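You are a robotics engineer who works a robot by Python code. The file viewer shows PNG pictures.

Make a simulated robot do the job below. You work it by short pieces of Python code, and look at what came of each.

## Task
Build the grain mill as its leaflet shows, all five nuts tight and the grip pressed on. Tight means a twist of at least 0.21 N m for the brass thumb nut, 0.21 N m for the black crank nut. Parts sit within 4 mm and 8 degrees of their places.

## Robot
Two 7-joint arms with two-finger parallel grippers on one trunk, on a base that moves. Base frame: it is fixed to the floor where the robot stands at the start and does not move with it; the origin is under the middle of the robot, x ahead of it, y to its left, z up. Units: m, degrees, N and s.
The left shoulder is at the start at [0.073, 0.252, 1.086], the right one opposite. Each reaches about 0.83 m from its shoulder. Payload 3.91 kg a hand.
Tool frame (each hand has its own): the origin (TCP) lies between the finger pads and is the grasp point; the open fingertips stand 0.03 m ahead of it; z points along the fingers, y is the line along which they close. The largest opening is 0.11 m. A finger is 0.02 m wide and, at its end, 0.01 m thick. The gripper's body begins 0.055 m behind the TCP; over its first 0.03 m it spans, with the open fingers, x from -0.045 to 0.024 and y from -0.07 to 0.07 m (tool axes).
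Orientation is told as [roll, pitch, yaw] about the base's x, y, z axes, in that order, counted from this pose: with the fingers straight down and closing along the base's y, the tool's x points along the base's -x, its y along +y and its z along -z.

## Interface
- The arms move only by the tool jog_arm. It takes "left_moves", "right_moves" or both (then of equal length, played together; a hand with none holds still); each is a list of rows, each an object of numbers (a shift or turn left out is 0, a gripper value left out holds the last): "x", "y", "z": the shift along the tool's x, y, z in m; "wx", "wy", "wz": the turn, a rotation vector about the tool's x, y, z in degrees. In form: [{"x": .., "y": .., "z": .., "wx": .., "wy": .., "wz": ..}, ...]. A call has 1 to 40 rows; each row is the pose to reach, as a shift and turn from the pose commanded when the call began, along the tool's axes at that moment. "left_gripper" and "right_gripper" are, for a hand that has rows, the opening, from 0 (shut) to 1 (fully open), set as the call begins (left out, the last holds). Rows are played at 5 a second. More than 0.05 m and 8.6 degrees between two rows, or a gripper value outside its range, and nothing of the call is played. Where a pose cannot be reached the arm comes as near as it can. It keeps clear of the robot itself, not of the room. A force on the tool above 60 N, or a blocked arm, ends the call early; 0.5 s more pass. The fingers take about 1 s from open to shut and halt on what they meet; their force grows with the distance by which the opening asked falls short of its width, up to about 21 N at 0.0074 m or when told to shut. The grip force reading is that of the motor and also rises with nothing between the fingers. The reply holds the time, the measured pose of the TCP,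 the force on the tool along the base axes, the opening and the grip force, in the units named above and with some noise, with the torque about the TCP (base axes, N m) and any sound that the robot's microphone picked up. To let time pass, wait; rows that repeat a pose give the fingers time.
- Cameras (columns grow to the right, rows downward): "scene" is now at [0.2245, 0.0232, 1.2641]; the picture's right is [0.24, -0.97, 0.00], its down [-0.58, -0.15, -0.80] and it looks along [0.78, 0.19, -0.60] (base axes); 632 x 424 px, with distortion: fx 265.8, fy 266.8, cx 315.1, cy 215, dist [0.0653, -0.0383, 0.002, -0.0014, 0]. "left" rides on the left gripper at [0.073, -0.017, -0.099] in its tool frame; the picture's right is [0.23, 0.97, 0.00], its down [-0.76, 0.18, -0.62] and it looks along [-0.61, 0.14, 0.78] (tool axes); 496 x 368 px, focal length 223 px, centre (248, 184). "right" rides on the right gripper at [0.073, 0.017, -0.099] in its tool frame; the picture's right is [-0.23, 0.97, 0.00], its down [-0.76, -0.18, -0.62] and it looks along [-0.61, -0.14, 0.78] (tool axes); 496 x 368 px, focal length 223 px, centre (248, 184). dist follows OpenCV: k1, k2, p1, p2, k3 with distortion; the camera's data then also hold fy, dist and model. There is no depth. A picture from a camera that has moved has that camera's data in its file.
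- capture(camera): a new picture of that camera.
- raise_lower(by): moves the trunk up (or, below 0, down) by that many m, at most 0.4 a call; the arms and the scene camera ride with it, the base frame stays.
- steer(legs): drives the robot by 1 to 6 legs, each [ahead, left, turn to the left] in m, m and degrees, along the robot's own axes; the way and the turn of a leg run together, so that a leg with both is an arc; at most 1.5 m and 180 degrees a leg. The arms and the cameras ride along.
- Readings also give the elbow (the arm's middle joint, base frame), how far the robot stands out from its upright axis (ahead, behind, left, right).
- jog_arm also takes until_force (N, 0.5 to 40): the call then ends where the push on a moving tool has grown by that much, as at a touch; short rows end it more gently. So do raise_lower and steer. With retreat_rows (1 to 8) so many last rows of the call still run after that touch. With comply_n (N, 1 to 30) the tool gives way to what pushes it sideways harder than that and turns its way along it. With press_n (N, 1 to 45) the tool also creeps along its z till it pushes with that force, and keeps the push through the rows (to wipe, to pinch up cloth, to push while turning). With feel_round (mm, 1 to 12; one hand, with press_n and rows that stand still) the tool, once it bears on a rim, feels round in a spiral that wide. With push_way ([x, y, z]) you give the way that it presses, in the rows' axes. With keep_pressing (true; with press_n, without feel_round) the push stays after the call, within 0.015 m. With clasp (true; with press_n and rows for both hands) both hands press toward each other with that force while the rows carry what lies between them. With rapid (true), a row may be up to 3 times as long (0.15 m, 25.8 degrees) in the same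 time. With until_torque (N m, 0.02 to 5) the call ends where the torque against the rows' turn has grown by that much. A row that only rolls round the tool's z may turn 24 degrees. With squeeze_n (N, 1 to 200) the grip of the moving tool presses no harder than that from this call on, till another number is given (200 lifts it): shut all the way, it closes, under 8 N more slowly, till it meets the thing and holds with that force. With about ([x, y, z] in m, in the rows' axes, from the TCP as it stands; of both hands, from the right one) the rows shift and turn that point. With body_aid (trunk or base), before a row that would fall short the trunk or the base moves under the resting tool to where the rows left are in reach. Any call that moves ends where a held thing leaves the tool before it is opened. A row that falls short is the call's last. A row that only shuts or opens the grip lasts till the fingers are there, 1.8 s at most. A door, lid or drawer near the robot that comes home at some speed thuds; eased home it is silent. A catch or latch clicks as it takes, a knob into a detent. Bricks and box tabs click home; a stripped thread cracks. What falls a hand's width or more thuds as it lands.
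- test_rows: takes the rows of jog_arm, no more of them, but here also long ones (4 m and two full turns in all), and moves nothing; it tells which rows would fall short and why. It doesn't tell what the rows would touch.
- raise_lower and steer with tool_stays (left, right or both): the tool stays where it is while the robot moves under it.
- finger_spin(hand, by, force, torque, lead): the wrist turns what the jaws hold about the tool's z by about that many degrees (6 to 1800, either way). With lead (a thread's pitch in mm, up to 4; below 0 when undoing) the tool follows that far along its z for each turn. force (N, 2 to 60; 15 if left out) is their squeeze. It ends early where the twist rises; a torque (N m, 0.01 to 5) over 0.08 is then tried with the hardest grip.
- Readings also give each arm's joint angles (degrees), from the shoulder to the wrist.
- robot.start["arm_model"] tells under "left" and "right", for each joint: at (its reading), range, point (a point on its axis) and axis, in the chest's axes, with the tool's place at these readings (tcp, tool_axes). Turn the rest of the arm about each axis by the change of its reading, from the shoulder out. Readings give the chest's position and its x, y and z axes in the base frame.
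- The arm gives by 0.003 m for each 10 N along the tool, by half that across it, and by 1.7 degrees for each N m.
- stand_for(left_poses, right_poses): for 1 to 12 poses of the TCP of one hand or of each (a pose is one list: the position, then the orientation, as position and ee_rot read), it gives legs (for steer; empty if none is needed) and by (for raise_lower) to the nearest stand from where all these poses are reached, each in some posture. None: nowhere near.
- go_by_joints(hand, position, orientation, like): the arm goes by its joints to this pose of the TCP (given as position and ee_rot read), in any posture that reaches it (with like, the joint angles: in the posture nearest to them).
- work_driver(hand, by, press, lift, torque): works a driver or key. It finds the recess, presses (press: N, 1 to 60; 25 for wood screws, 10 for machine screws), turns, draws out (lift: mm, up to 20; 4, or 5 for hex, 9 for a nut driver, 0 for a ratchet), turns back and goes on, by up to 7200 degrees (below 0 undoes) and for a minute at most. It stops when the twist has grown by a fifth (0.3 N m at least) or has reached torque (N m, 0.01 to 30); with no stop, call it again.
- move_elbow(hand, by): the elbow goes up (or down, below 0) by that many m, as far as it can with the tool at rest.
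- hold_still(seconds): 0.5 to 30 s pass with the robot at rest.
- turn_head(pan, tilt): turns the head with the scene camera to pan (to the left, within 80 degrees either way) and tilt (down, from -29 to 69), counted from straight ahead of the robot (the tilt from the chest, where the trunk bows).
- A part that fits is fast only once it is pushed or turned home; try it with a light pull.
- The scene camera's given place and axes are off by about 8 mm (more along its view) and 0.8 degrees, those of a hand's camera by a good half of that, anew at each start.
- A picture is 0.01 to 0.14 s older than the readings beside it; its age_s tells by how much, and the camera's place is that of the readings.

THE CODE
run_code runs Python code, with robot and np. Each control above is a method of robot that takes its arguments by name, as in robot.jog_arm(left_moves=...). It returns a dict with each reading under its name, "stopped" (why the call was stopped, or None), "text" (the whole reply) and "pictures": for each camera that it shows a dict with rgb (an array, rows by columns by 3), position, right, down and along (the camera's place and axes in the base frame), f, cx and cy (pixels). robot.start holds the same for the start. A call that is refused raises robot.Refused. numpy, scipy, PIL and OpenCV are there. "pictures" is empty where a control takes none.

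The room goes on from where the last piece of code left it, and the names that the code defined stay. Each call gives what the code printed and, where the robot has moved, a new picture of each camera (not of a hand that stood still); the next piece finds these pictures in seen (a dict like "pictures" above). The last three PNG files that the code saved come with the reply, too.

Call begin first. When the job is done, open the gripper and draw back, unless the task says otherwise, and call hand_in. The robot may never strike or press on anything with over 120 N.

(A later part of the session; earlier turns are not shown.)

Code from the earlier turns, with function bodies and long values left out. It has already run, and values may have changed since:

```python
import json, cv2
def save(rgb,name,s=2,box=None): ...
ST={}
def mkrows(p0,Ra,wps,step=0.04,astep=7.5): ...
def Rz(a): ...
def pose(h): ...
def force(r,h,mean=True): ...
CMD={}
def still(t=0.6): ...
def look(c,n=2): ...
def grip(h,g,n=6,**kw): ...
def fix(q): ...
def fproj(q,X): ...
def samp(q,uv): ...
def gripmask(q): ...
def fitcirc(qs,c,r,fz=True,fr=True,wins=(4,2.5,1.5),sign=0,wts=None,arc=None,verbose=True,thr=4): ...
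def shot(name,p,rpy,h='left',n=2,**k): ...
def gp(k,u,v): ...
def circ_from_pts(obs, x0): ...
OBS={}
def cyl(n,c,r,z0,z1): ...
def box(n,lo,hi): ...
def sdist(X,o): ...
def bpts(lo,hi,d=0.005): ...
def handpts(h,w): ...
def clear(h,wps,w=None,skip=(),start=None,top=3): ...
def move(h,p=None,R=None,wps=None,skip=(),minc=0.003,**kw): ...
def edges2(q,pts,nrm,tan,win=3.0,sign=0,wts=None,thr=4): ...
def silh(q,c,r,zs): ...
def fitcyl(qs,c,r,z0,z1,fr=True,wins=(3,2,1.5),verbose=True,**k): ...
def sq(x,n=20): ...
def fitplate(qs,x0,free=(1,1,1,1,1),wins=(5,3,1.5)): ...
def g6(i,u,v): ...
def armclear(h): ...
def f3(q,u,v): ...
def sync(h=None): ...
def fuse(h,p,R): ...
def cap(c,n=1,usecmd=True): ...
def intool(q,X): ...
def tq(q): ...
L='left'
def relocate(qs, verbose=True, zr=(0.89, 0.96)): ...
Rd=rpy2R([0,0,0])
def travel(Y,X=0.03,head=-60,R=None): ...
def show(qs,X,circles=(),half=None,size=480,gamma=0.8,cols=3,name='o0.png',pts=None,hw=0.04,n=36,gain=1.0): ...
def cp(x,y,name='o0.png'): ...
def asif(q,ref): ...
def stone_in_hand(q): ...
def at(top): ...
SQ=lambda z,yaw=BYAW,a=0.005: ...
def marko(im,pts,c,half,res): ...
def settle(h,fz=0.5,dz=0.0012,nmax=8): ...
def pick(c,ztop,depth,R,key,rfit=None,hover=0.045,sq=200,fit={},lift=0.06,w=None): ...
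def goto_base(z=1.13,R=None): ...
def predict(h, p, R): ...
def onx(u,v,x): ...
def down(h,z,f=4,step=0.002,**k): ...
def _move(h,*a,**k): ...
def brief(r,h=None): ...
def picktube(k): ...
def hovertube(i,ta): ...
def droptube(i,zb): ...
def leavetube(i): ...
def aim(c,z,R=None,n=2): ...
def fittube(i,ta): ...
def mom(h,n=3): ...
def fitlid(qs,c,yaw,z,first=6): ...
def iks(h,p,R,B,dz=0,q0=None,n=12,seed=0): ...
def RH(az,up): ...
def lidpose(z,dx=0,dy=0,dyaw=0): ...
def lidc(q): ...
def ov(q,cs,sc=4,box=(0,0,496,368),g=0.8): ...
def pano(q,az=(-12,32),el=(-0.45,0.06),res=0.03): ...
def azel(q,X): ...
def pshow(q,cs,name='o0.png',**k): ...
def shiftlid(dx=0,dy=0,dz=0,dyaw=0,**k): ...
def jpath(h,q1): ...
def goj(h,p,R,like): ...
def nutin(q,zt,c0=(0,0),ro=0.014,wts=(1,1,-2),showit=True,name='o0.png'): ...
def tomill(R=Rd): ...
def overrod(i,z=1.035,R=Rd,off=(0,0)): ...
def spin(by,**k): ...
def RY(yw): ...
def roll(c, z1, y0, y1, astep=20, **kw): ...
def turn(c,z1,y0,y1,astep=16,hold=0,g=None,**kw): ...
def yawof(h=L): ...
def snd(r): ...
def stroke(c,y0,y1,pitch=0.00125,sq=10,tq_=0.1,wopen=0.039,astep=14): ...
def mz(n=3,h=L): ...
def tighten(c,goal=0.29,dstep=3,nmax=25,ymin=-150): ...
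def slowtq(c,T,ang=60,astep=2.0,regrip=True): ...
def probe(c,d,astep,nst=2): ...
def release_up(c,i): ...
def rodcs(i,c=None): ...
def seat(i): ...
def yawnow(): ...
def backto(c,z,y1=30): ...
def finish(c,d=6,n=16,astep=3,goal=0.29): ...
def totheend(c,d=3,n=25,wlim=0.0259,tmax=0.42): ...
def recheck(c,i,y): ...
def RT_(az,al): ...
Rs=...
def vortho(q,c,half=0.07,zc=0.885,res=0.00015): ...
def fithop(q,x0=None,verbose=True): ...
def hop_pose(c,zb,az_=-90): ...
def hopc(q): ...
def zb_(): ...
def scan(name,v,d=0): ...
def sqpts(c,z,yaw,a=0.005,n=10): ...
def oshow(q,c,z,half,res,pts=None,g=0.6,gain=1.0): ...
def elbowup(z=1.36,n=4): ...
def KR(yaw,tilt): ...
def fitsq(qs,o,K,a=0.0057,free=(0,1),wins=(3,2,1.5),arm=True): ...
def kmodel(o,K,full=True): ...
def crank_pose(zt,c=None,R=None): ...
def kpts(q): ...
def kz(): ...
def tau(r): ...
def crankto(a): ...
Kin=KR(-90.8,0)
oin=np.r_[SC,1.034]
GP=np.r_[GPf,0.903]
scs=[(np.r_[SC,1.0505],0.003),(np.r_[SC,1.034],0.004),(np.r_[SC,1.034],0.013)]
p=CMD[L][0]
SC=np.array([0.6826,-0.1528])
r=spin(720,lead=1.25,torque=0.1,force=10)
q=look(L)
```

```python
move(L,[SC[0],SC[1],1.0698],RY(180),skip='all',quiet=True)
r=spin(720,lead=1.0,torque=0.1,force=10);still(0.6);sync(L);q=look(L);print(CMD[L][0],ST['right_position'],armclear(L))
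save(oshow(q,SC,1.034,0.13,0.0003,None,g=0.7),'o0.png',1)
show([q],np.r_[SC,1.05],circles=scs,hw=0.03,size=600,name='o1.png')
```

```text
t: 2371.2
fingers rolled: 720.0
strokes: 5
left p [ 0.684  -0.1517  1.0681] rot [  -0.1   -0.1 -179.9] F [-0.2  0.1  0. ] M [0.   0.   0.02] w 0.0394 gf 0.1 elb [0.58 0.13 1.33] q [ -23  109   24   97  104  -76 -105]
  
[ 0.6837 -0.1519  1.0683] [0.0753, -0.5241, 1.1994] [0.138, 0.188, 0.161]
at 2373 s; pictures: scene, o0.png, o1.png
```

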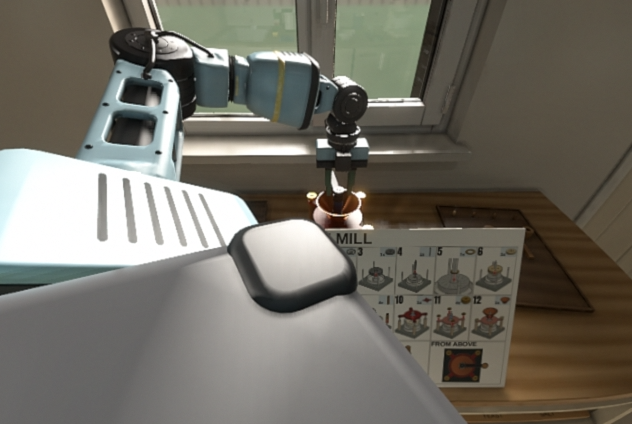

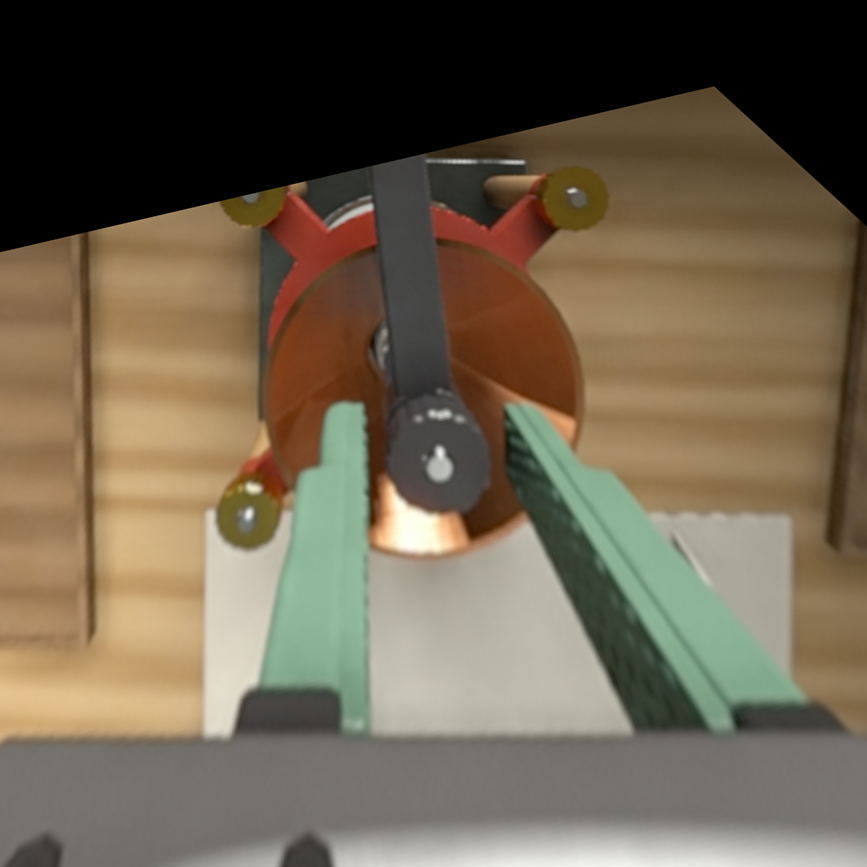

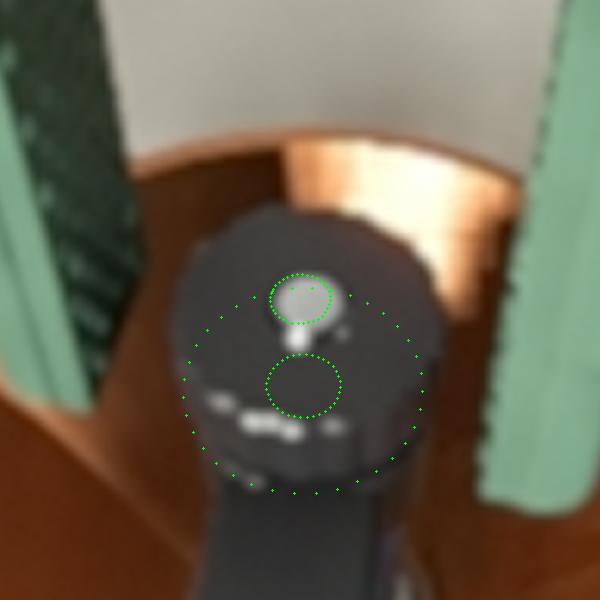

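```python
def crankaz(q,rs=(0.03,0.04,0.05,0.07,0.09),z=1.033):
    A=np.arange(-180,180,0.5);sc=np.zeros(len(A));cnt=np.zeros(len(A));m=gripmask(q)
    for r_ in rs:
        P=np.c_[SC[0]+r_*np.cos(np.radians(A)),SC[1]+r_*np.sin(np.radians(A)),A*0+z];uv=fproj(q,P)
        ok=(uv[:,0]>1)&(uv[:,0]<494)&(uv[:,1]>1)&(uv[:,1]<366);ui=np.clip(np.round(uv).astype(int),0,[495,367]);ok&=m[ui[:,1],ui[:,0]]
        c=q['rgb'][ui[:,1],ui[:,0]].astype(float);g=ok&(np.abs(c[:,0]-c[:,2])<0.15*c.mean(1)+3)&(np.abs(c[:,1]-c[:,0])<0.12*c.mean(1)+3)&(c.mean(1)<130)
        w=int(round(np.degrees(0.009/r_)/0.5));k=np.ones(2*w+1)/(2*w+1);sc+=np.convolve(np.r_[g[-w:],g,g[:w]].astype(float),k,'valid')
    i=sc.argmax();return A[i],round(sc[i],2)
print(crankaz(q))
backto(SC,1.068,-20);qa=look(L);print(crankaz(qa))
grip(L,0.0,n=1,squeeze_n=12)
r=turn(SC,1.068,-20,-116,astep=8);print(r['left_moment'],force(r,L).round(1))
grip(L,0.039/0.11,n=1);backto(SC,1.068,-10);qb=look(L);print(crankaz(qb))
save(oshow(qb,SC,1.034,0.13,0.0003,kmodel(oin,Kin,False),g=0.7),'o0.png',1)
show([qb],np.r_[SC,1.05],circles=scs,hw=0.03,size=600,name='o1.png')
```

```text
(np.float64(8.0), np.float64(3.62))
(np.float64(176.0), np.float64(1.05))
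[0.04, -0.01, -0.01] [ 0.1  0.6 -2.7]
(np.float64(-180.0), np.float64(1.2))
at 2384 s; pictures: scene, left, o0.png, o1.png
```

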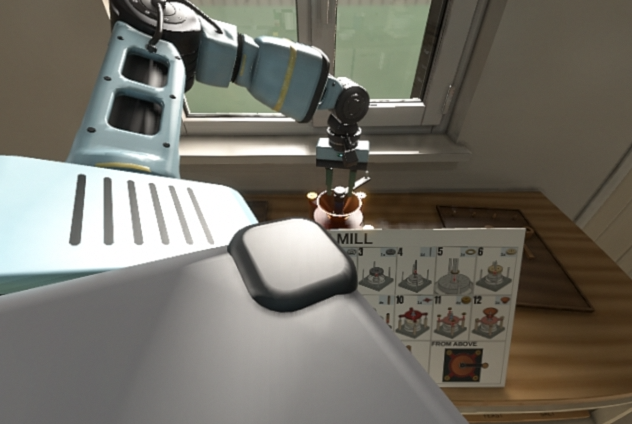

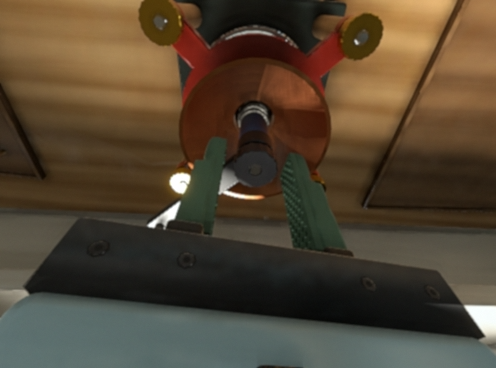

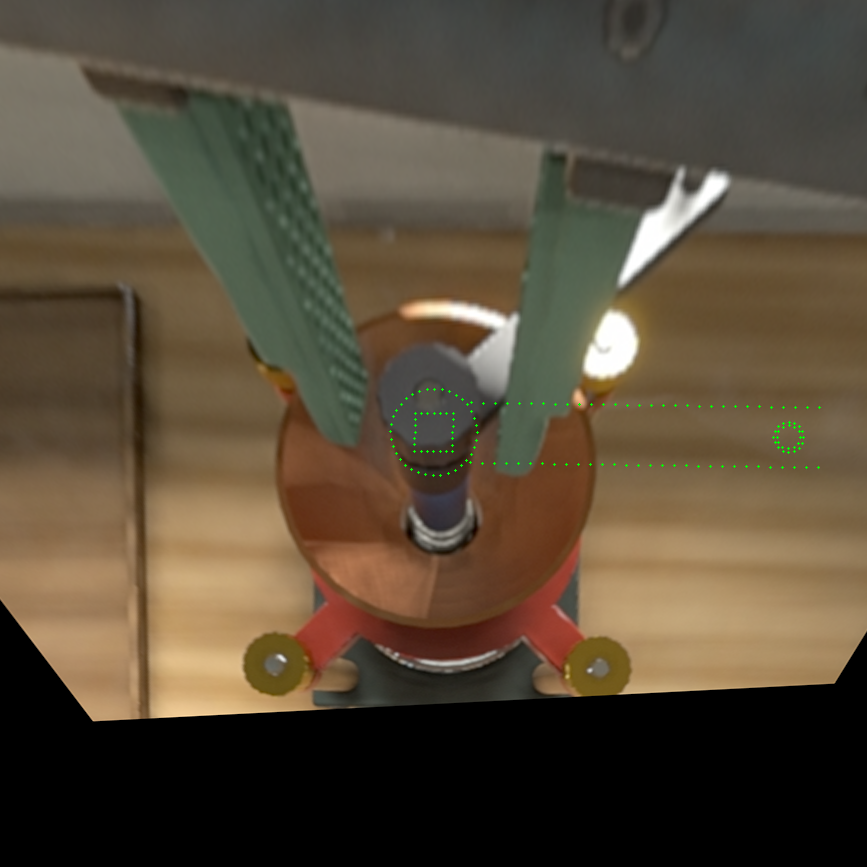

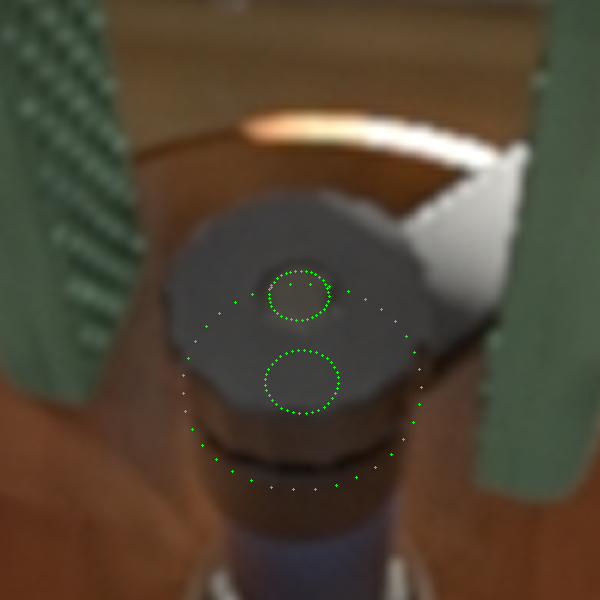

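```python
move(L,[SC[0],SC[1],1.12],RY(-10),skip='all',quiet=True,step=0.01)
for k in ('crankin','pinin'): OBS.pop(k,None)
OBS['sweep']=('c',SC[0],SC[1],0.118,1.019,1.056)
Rv=RT_(-90,75);pv=np.array([0.72,0.0,1.085])
Rv=Rz(-90)@Rs   # camera on the left, looking right
pv=np.array([0.683,-0.06,1.09]);wps=[(np.array([0.683,-0.06,1.13]),RY(-90)),(pv,Rv)]
print(clear(L,wps),predict(L,pv,Rv),robot.test_rows(left_moves=mkrows(*CMD[L],wps))['text'])
show([q,qa,qb],np.r_[SC,1.045],hw=0.022,size=640,gamma=0.6,gain=1.6)
```

```text
[('sweep', 0.005), ('shaft', 0.0391), ('hopperin', 0.0522)] ([0.185, 0.288, 0.177], array([ 59., 117., -68., 109., 141., -39., -60.]), array([0.49, 0.28, 1.34])) every row is in reach
at 2386 s; pictures: scene, left, o0.png
```

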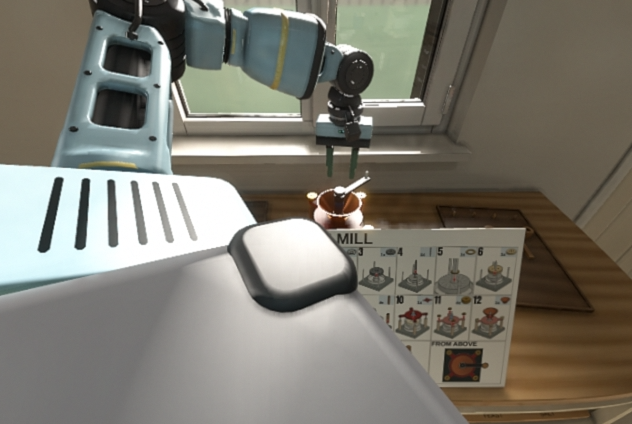

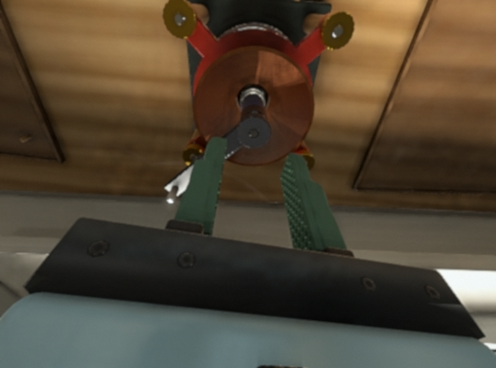

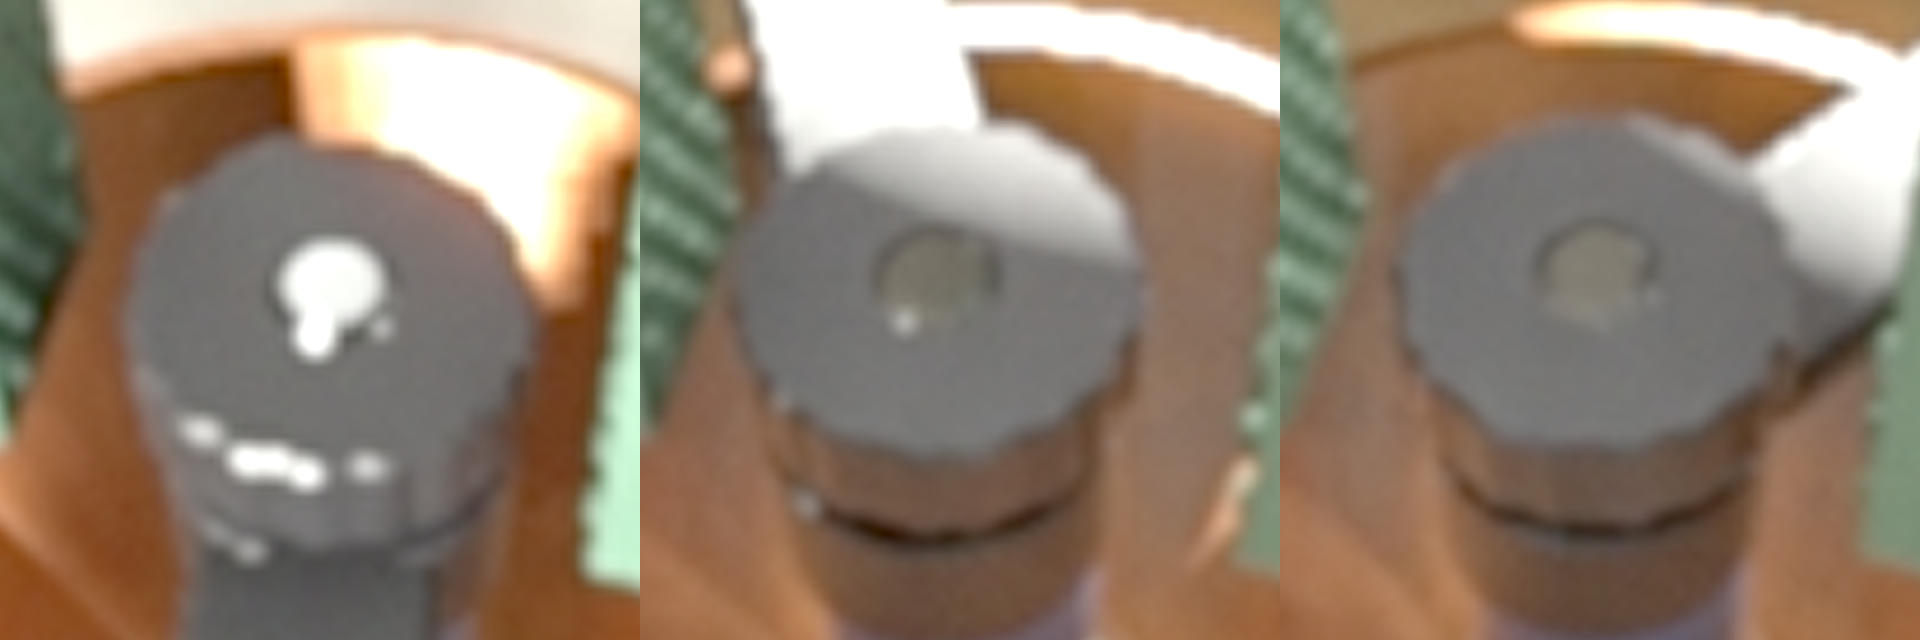

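```python
r=move(L,[SC[0]+0.0003,SC[1]-0.0003,1.069],RY(-10),skip='all',quiet=True,step=0.005,until_force=3);assert not r['stopped']
r=spin(720,lead=0.5,torque=0.1,force=10);still(0.6);sync(L);q=look(L);print(CMD[L][0])
def overview(y=-90,z=1.15,name='o0.png'):
    move(L,[SC[0],SC[1],1.12],CMD[L][1],skip='all',quiet=True,step=0.012)
    backto(SC,1.12,y);R=RY(y);move(L,np.r_[SC,z]-R[:,0]*0.03,R,skip='all',quiet=True);qo=look(L,2)
    im=oshow(qo,SC,1.033,0.13,0.0003,None,g=0.7)
    for a in range(-180,180,10):
        u=int(433-np.sin(np.radians(a))*0.122/0.0003);v=int(433-np.cos(np.radians(a))*0.122/0.0003);cv2.circle(im,(u,v),2,(0,255,0),-1)
        if a%30==0: cv2.putText(im,str(a),(u-14,v-6),0,0.45,(255,255,0),1)
    save(im,name,1);return qo
qo=overview(-90)
show([q],np.r_[SC,1.045],hw=0.022,size=640,gamma=0.6,gain=1.4,name='o1.png')
```

```text
t: 2426.4
fingers rolled: 720.0
strokes: 5
left p [ 0.683  -0.1546  1.0696] rot [ -0.5   0.  169.5] F [-0.  -0.1 -0.6] M [-0.02  0.02  0.03] w 0.0404 gf 0.3 elb [0.58 0.13 1.33] q [ -24  109   25   96  104  -77 -115]
  
[ 0.6824 -0.1539  1.0695]
at 2433 s; pictures: scene, left, o0.png, o1.png
```

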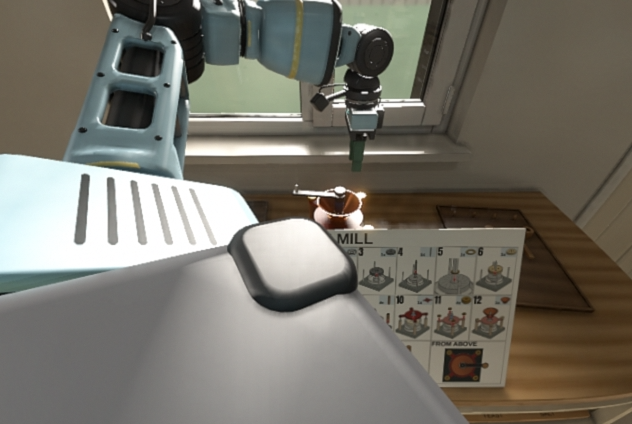

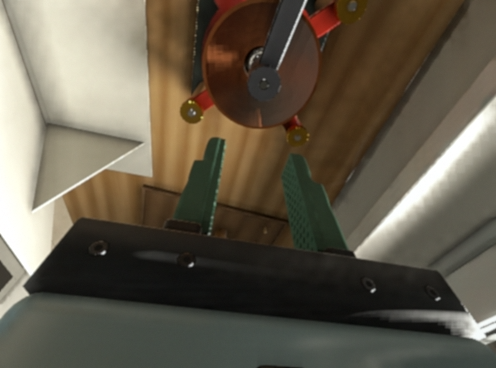

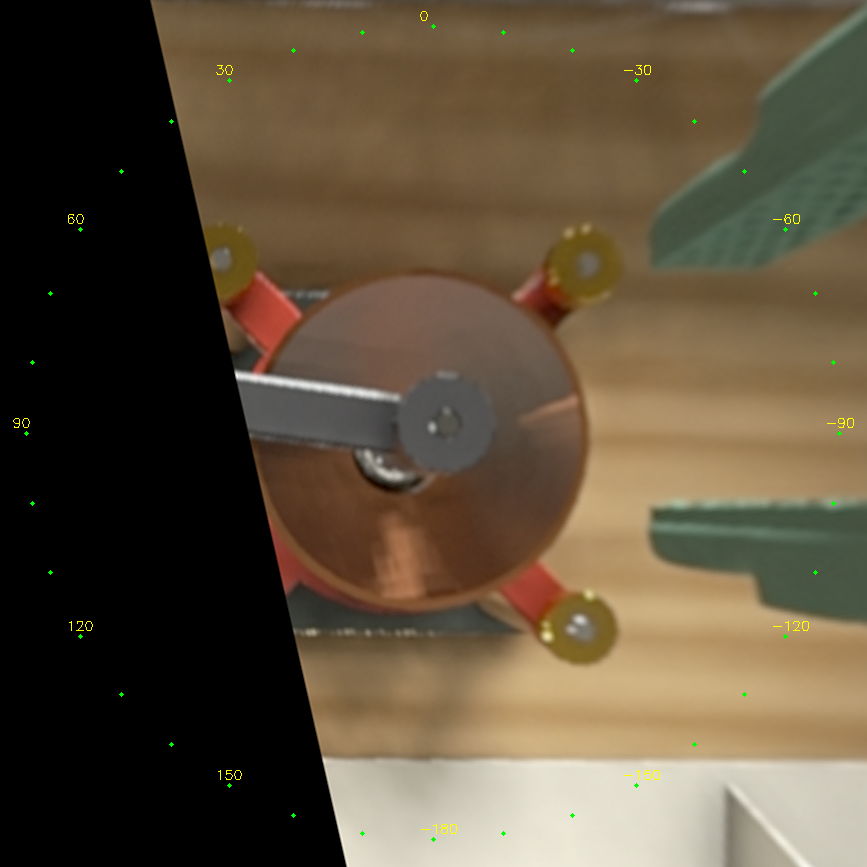

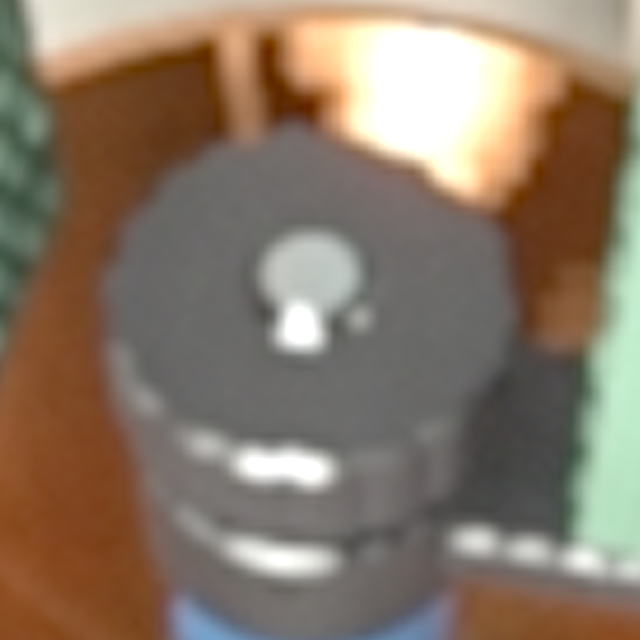

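```python
def nutstroke(a,y0=30,z=1.0685,sq=12,astep=6):
    move(L,[SC[0],SC[1],1.12],CMD[L][1],skip='all',quiet=True);backto(SC,1.12,y0);look(L)
    r=move(L,[SC[0],SC[1],z],RY(y0),skip='all',quiet=True,step=0.006,until_force=3);assert not r['stopped'];look(L)
    grip(L,0.0,n=1,squeeze_n=sq);w=ST['left_gripper_width']
    r=turn(SC,z,y0,y0-a,astep=astep);print('w',w,ST['left_gripper_width'],r['left_moment'],force(r,L).round(1));still(0.6)
    grip(L,0.039/0.11,n=1)
nutstroke(150)
qo=overview(0)
```

```text
w 0.0261 0.0259 [-0.03, -0.01, 0.04] [-0.3  0.2  1.1]
at 2453 s; pictures: scene, left, o0.png
```

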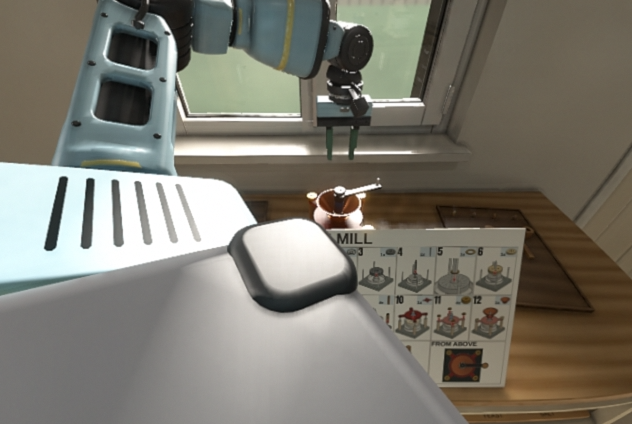

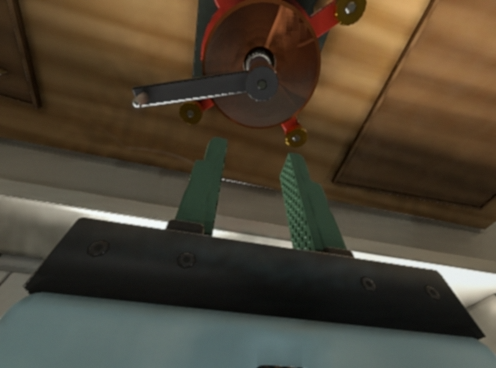

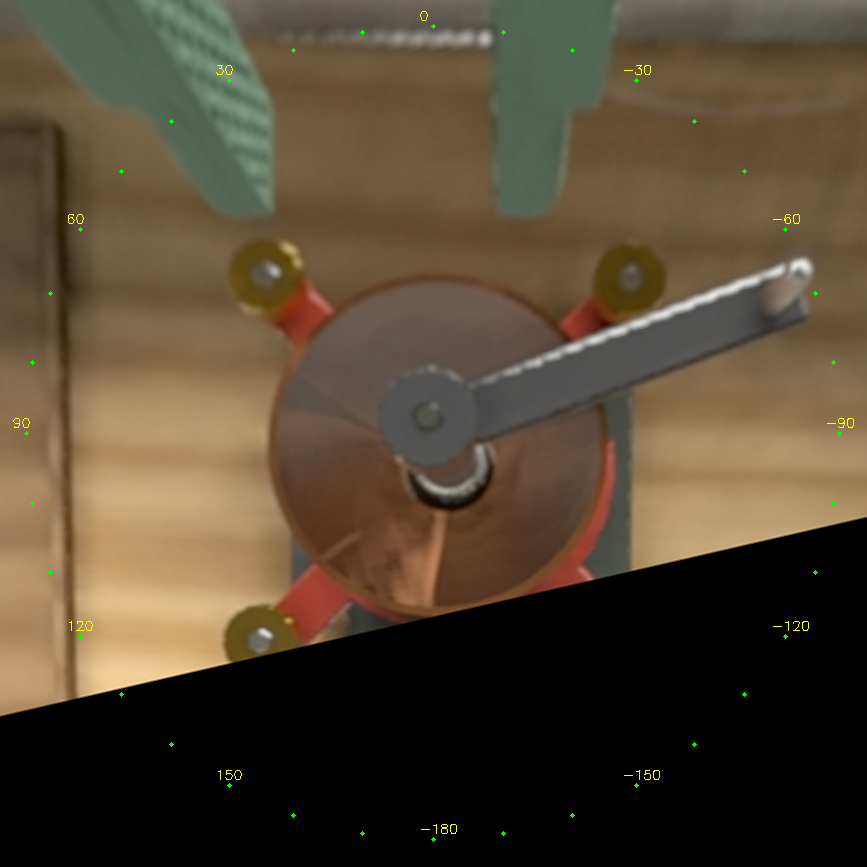

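```python
nutstroke(22,y0=10,astep=3)
move(L,[SC[0],SC[1],1.12],CMD[L][1],skip='all',quiet=True,step=0.012)
PN=np.array([0.681,-0.259,1.053])
f0=shot('f0',[0.675,-0.259,1.115],[0,0,0]);print(armclear(L))
f1=shot('f1',[0.681,-0.255,1.115],[0,0,-90]);print(armclear(L))
Kin=KR(-90.8,0);oin=np.r_[SC,1.034]
show([f0,f1],PN-[0,-0.03,0.01],pts=kmodel(oin,Kin,False),hw=0.06,size=900,gamma=0.7)
```

```text
w 0.0264 0.0264 [0.01, -0.03, 0.02] [-0.2 -0.4  0.7]
[0.152, 0.212, 0.201]
[0.14, 0.19, 0.196]
at 2470 s; pictures: scene, left, o0.png
```

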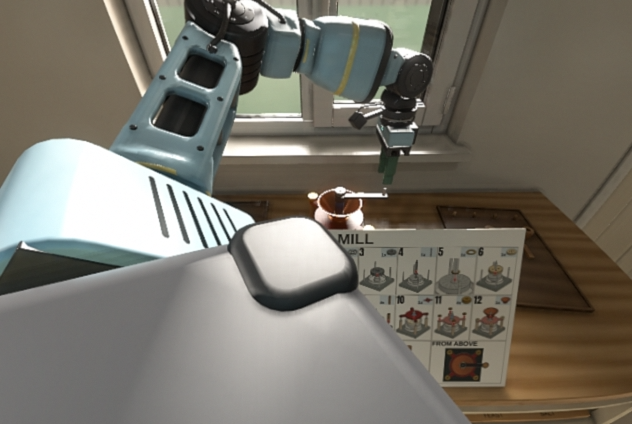

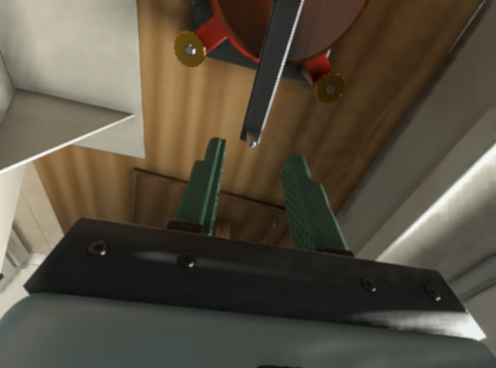

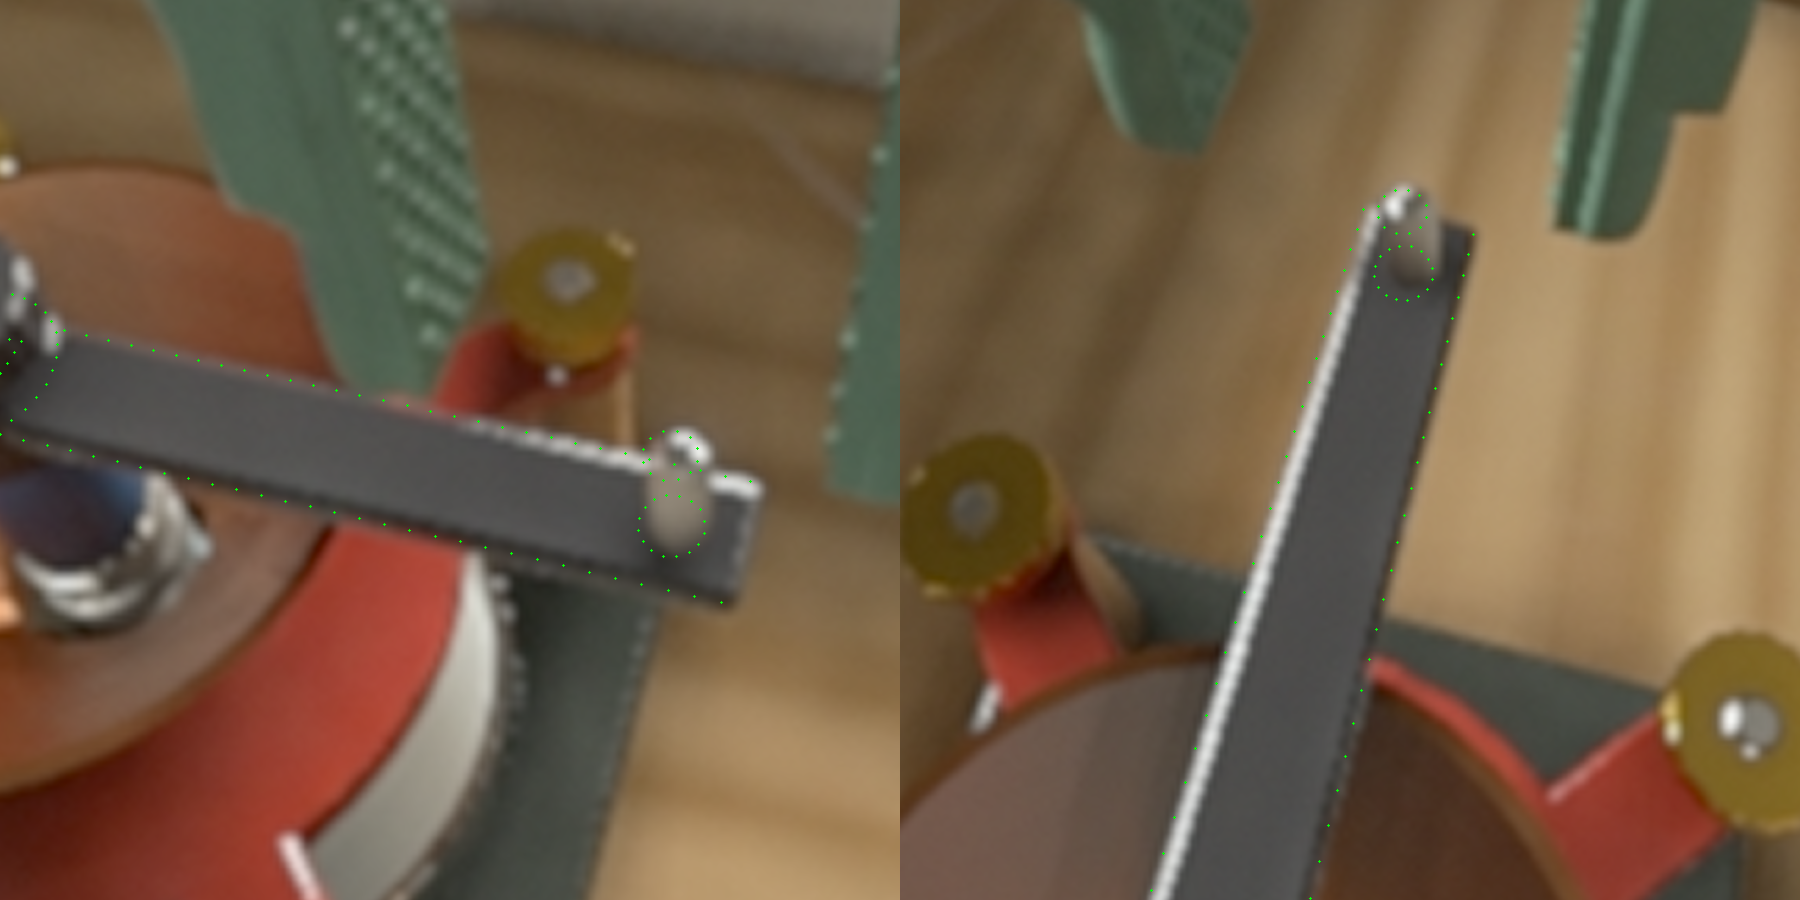

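```python
PNf,rp=fitcyl([f0,f1],[0.6805,-0.260],0.0045,1.036,1.044,sign=-1,wts=(.33,.33,.33),thr=2)
show([f0,f1],np.r_[PNf,1.045],circles=[(np.r_[PNf,1.034],rp),(np.r_[PNf,1.051],rp),(np.r_[PNf,1.054],0.002)],hw=0.02,size=600,gamma=0.7)
OBS.pop('sweep');OBS['crankin']=('b',np.array([0.668,-0.27,1.019]),np.array([0.697,-0.139,1.036]));OBS['pinin']=('c',PNf[0],PNf[1],0.005,1.03,1.056);OBS['blkin']=('c',SC[0],SC[1],0.0145,1.03,1.051)
move(L,[0.66,-0.12,1.18],RY(-45),quiet=True);move(L,[0.65,-0.06,1.20],Rd,quiet=True);elbowup(1.38)
r=travel(-0.74,R=Rd);brief(r,L)
R=RY(-90);move(L,[0.69,-0.60,1.02],R,quiet=True,grip=0.045/0.11);print(armclear(L),predict(L,np.r_[GP[:2],0.90],R))
move(L,[GP[0],GP[1],0.965],R,quiet=True);g2=look(L,3)
Gf,_=fitcyl([g2],GP,0.0151,0.865,0.895,fr=False,sign=-1,wts=(1,0,-0.5),thr=2)
show([g2],GP-[0,0,0.02],circles=[(GP,0.012),(GP-[0,0,0.003],0.0151),(GP-[0,0,0.046],0.0151)],hw=0.04,size=700,gamma=0.55,gain=1.3,name='o1.png')
```

```text
cyl [ 0.6802 -0.2607] D 0.0082 n [40, 40] med 0.17
elbow [0.52 0.22 1.38] [29.5, 115.4, -13.0, 106.4, 115.2, -89.1, 69.7] [0.181, 0.273, 0.232]
base [  0.0356  -0.7466 -60.5   ] stopped None [0.409, 0.28, 0.623, 0.627] [0.1955, -0.7186, 1.2477]
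['stops so far: 1']
left p [ 0.6511 -0.7568  1.2197] rot [ 0.   0.2 -0.2] F [-0.2  0.3  0. ] M [-0.03  0.01 -0.03] w 0.0394 gf 0.0 elb [ 0.52 -0.48  1.39] q [ 29 117 -10 105 117 -91  69]
[0.142, 0.145, 0.13] ([0.111, 0.111, 0.089], array([ 53., 109., -87., 100., 100., -45., -42.]), array([ 0.52, -0.44,  1.3 ]))
cyl [ 0.6907 -0.5804] D 0.0302 n [40] med 0.06
at 2484 s; pictures: scene, right, left, o0.png, o1.png
```

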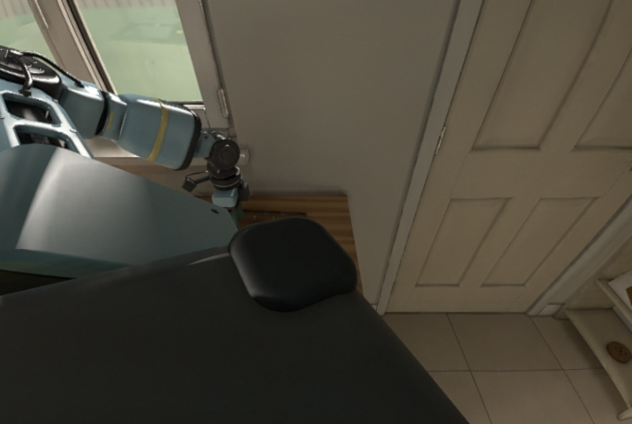

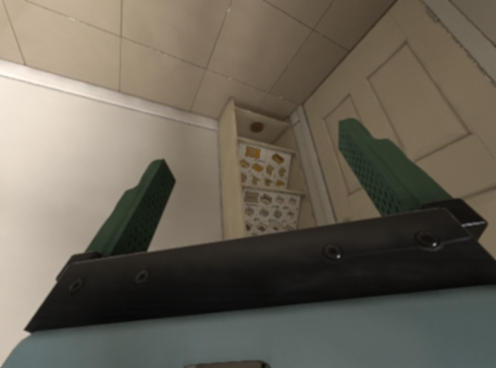

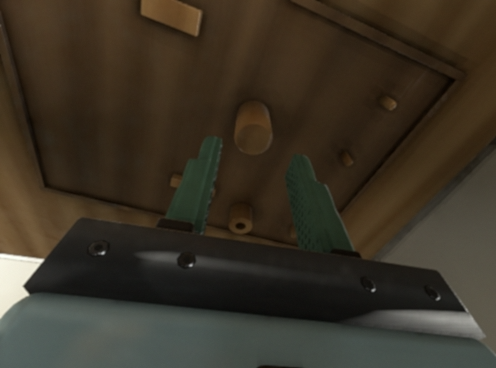

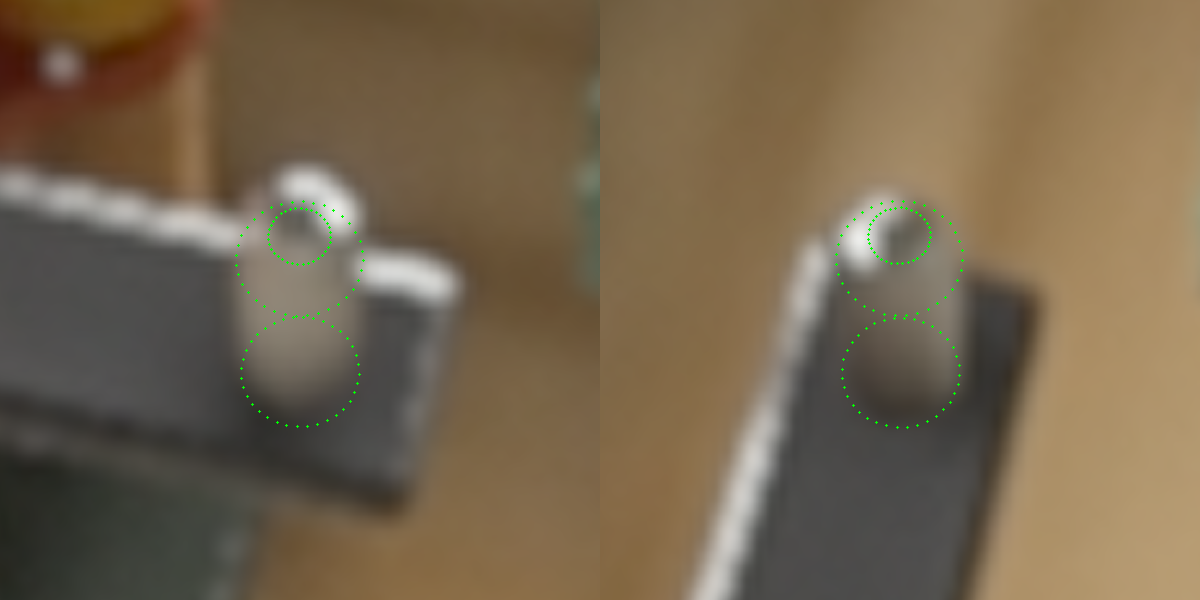

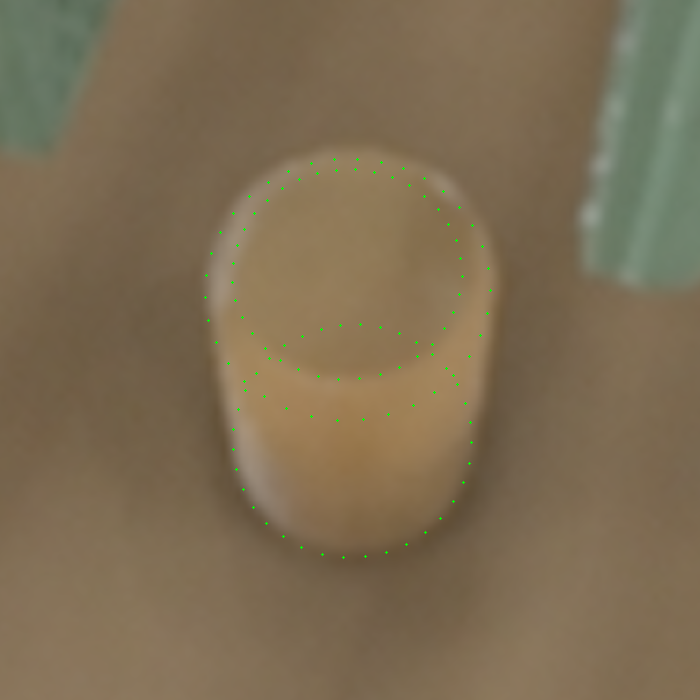

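```python
GP=np.array([0.6908,-0.5804,0.905]);PNf=np.array([0.6804,-0.2607])
move(L,[GP[0],GP[1],0.94],R,quiet=True,skip=('grip',))
r=down(L,0.899,3,step=0.004);assert not r['stopped'];g3=look(L,2)
Gf,_=fitcyl([g3],GP,0.0151,0.862,0.895,fr=False,sign=-1,wts=(1,0,-0.5),thr=2)
r=grip(L,0.0,n=6,squeeze_n=200);brief(r,L);g4=look(L,2);OBS.pop('grip')
r=move(L,CMD[L][0]+[0,0,0.05],skip='all',step=0.004,until_force=6);g5=look(L,3);print(mom(L,2))
Gt=intool(g4,GP);print(Gt)
cs=[(GP,0.012),(GP-[0,0,0.003],0.0151),(GP-[0,0,0.048],0.0151)]
show([g3,g4,asif(g5,g4)],GP-[0,0,0.02],circles=cs,hw=0.04,size=640,gamma=0.55,gain=1.3)
```

```text
cyl [ 0.6911 -0.5813] D 0.0302 n [35] med 0.11
left p [ 0.6917 -0.581   0.8997] rot [  0.    0.  -90.3] F [-0.2  0.2  0. ] M [-0.01 -0.02  0.02] w 0.029 gf 20.6 elb [ 0.52 -0.44  1.3 ] q [ 54 109 -87 100 100 -45 -42]
left p [ 0.6914 -0.5799  0.9497] rot [  0.    0.  -90.3] F [0.6 0.2 0. ] M [-0.01 -0.02 -0.03] w 0.029 gf 20.7 elb [ 0.5  -0.42  1.32] q [ 57 114 -83 103 101 -53 -43]
(array([-0.12, -0.11, -0.2 ]), array([ 0.016,  0.019, -0.01 ]))
[ 0.0003 -0.0003 -0.0051]
at 2496 s; pictures: scene, left, o0.png
```

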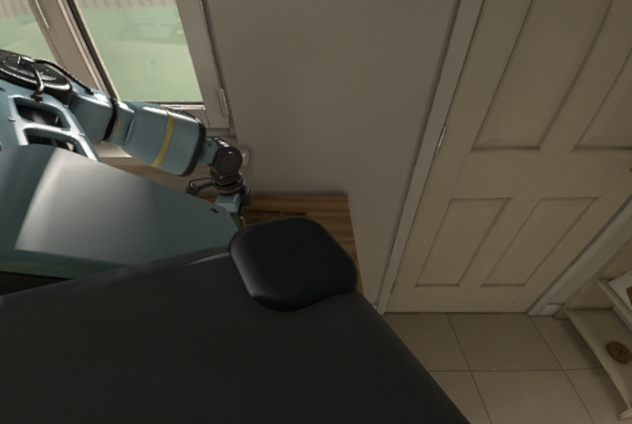

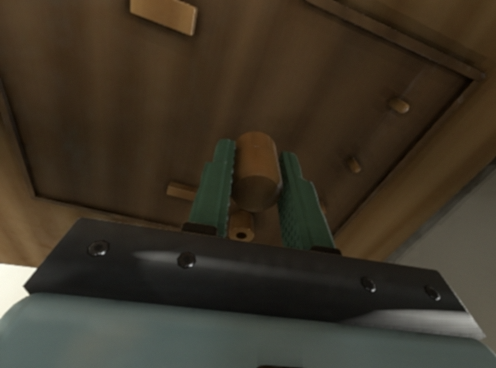

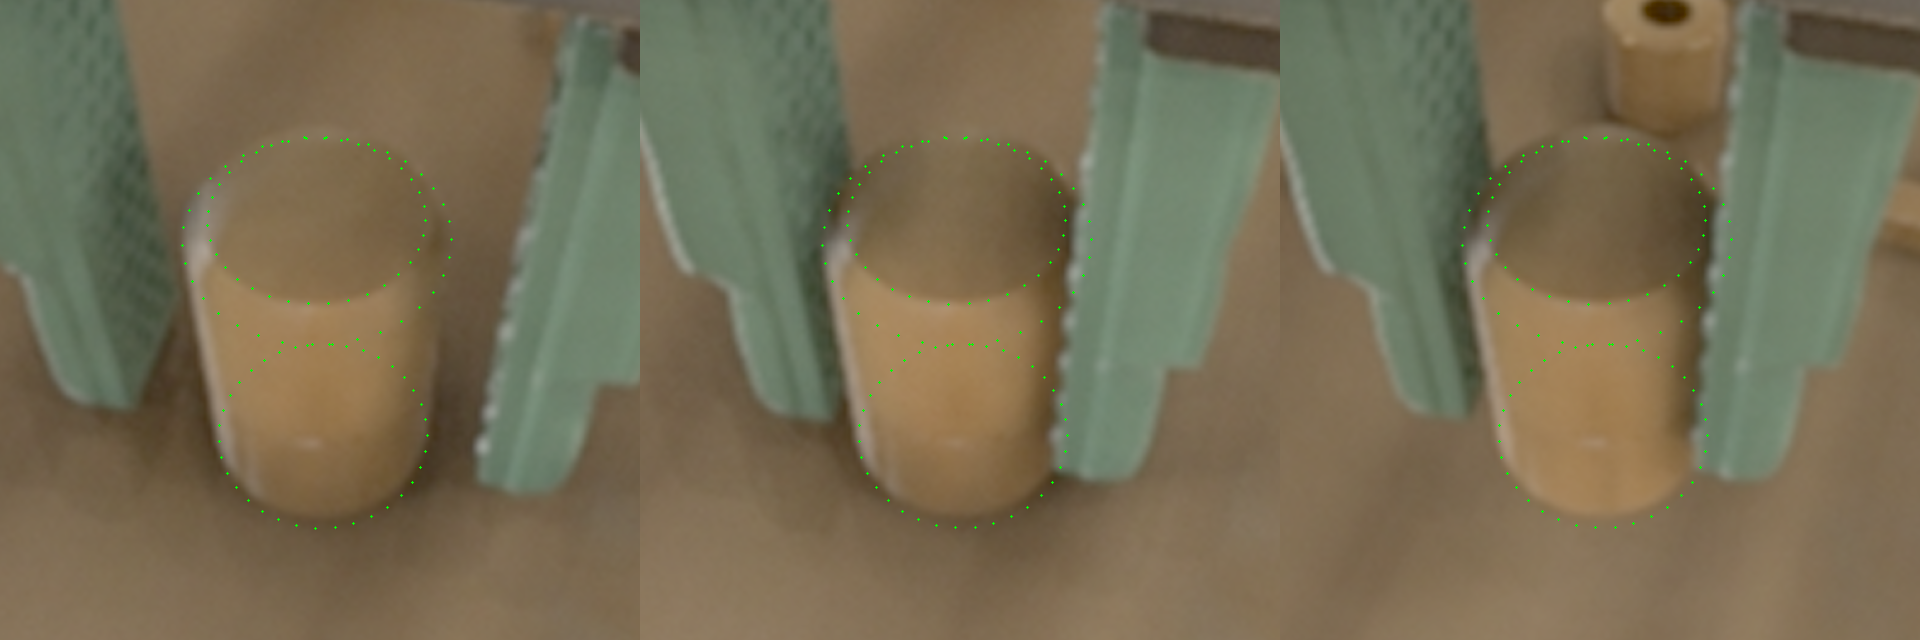

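```python
move(L,[0.67,-0.64,1.06],R,quiet=True)
r=travel(-0.05,R=R);brief(r,L)
tc=PNf+[0,0.0007]
move(L,[tc[0],tc[1]+0.04,1.18],R,quiet=True);print(armclear(L),ST['left_joint angles'])
move(L,[tc[0],tc[1],1.145],R,quiet=True);q1=look(L,3)
q=aim(tc,1.112,R);print(armclear(L))
pcs=[(np.r_[PNf,1.034],0.004),(np.r_[PNf,1.052],0.004)]
def gcs(q): p,R=q['T'];return [(p+R@[-0.0007,0,z],r_) for z,r_ in((-0.0051,0.012),(0.0429,0.015))]
show([q1],np.r_[PNf,1.05],circles=pcs+gcs(q1),hw=0.035,size=700,gamma=0.7);show([q],np.r_[PNf,1.06],circles=pcs+gcs(q),hw=0.035,size=700,gamma=0.7,name='o1.png')
print(fitcyl([f0,q1],PNf,0.0041,1.036,1.044,fr=False,sign=-1,wts=(.33,.33,.33),thr=2))
```

```text
base [  0.0338  -0.0495 -60.2   ] stopped None [0.41, 0.28, 0.649, 0.628] [0.0418, -0.0407, 1.2458]
['stops so far: 1']
left p [0.6461 0.0591 1.2201] rot [ -0.1  -0.1 -89.9] F [0.1 0.5 0.1] M [-0.01 -0.01  0.03] w 0.029 gf 20.7 elb [0.45 0.3  1.38] q [ 59 125 -40 109 116 -94 -34]
[0.161, 0.226, 0.23] [-22.5, 128.9, 24.6, 82.5, 123.8, -79.9, -20.5]
aim: cmd err [-0.18  0.41] picture pose err [-0.45  0.76]
aim: cmd err [-0.19  0.11] picture pose err [-0.42  0.55]
[0.147, 0.199, 0.198]
cyl [ 0.6807 -0.2606] D 0.0082 n [40, 40] med 0.16
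(array([ 0.6807, -0.2606]), np.float64(0.0041))
at 2510 s; pictures: scene, right, left, o0.png, o1.png
```

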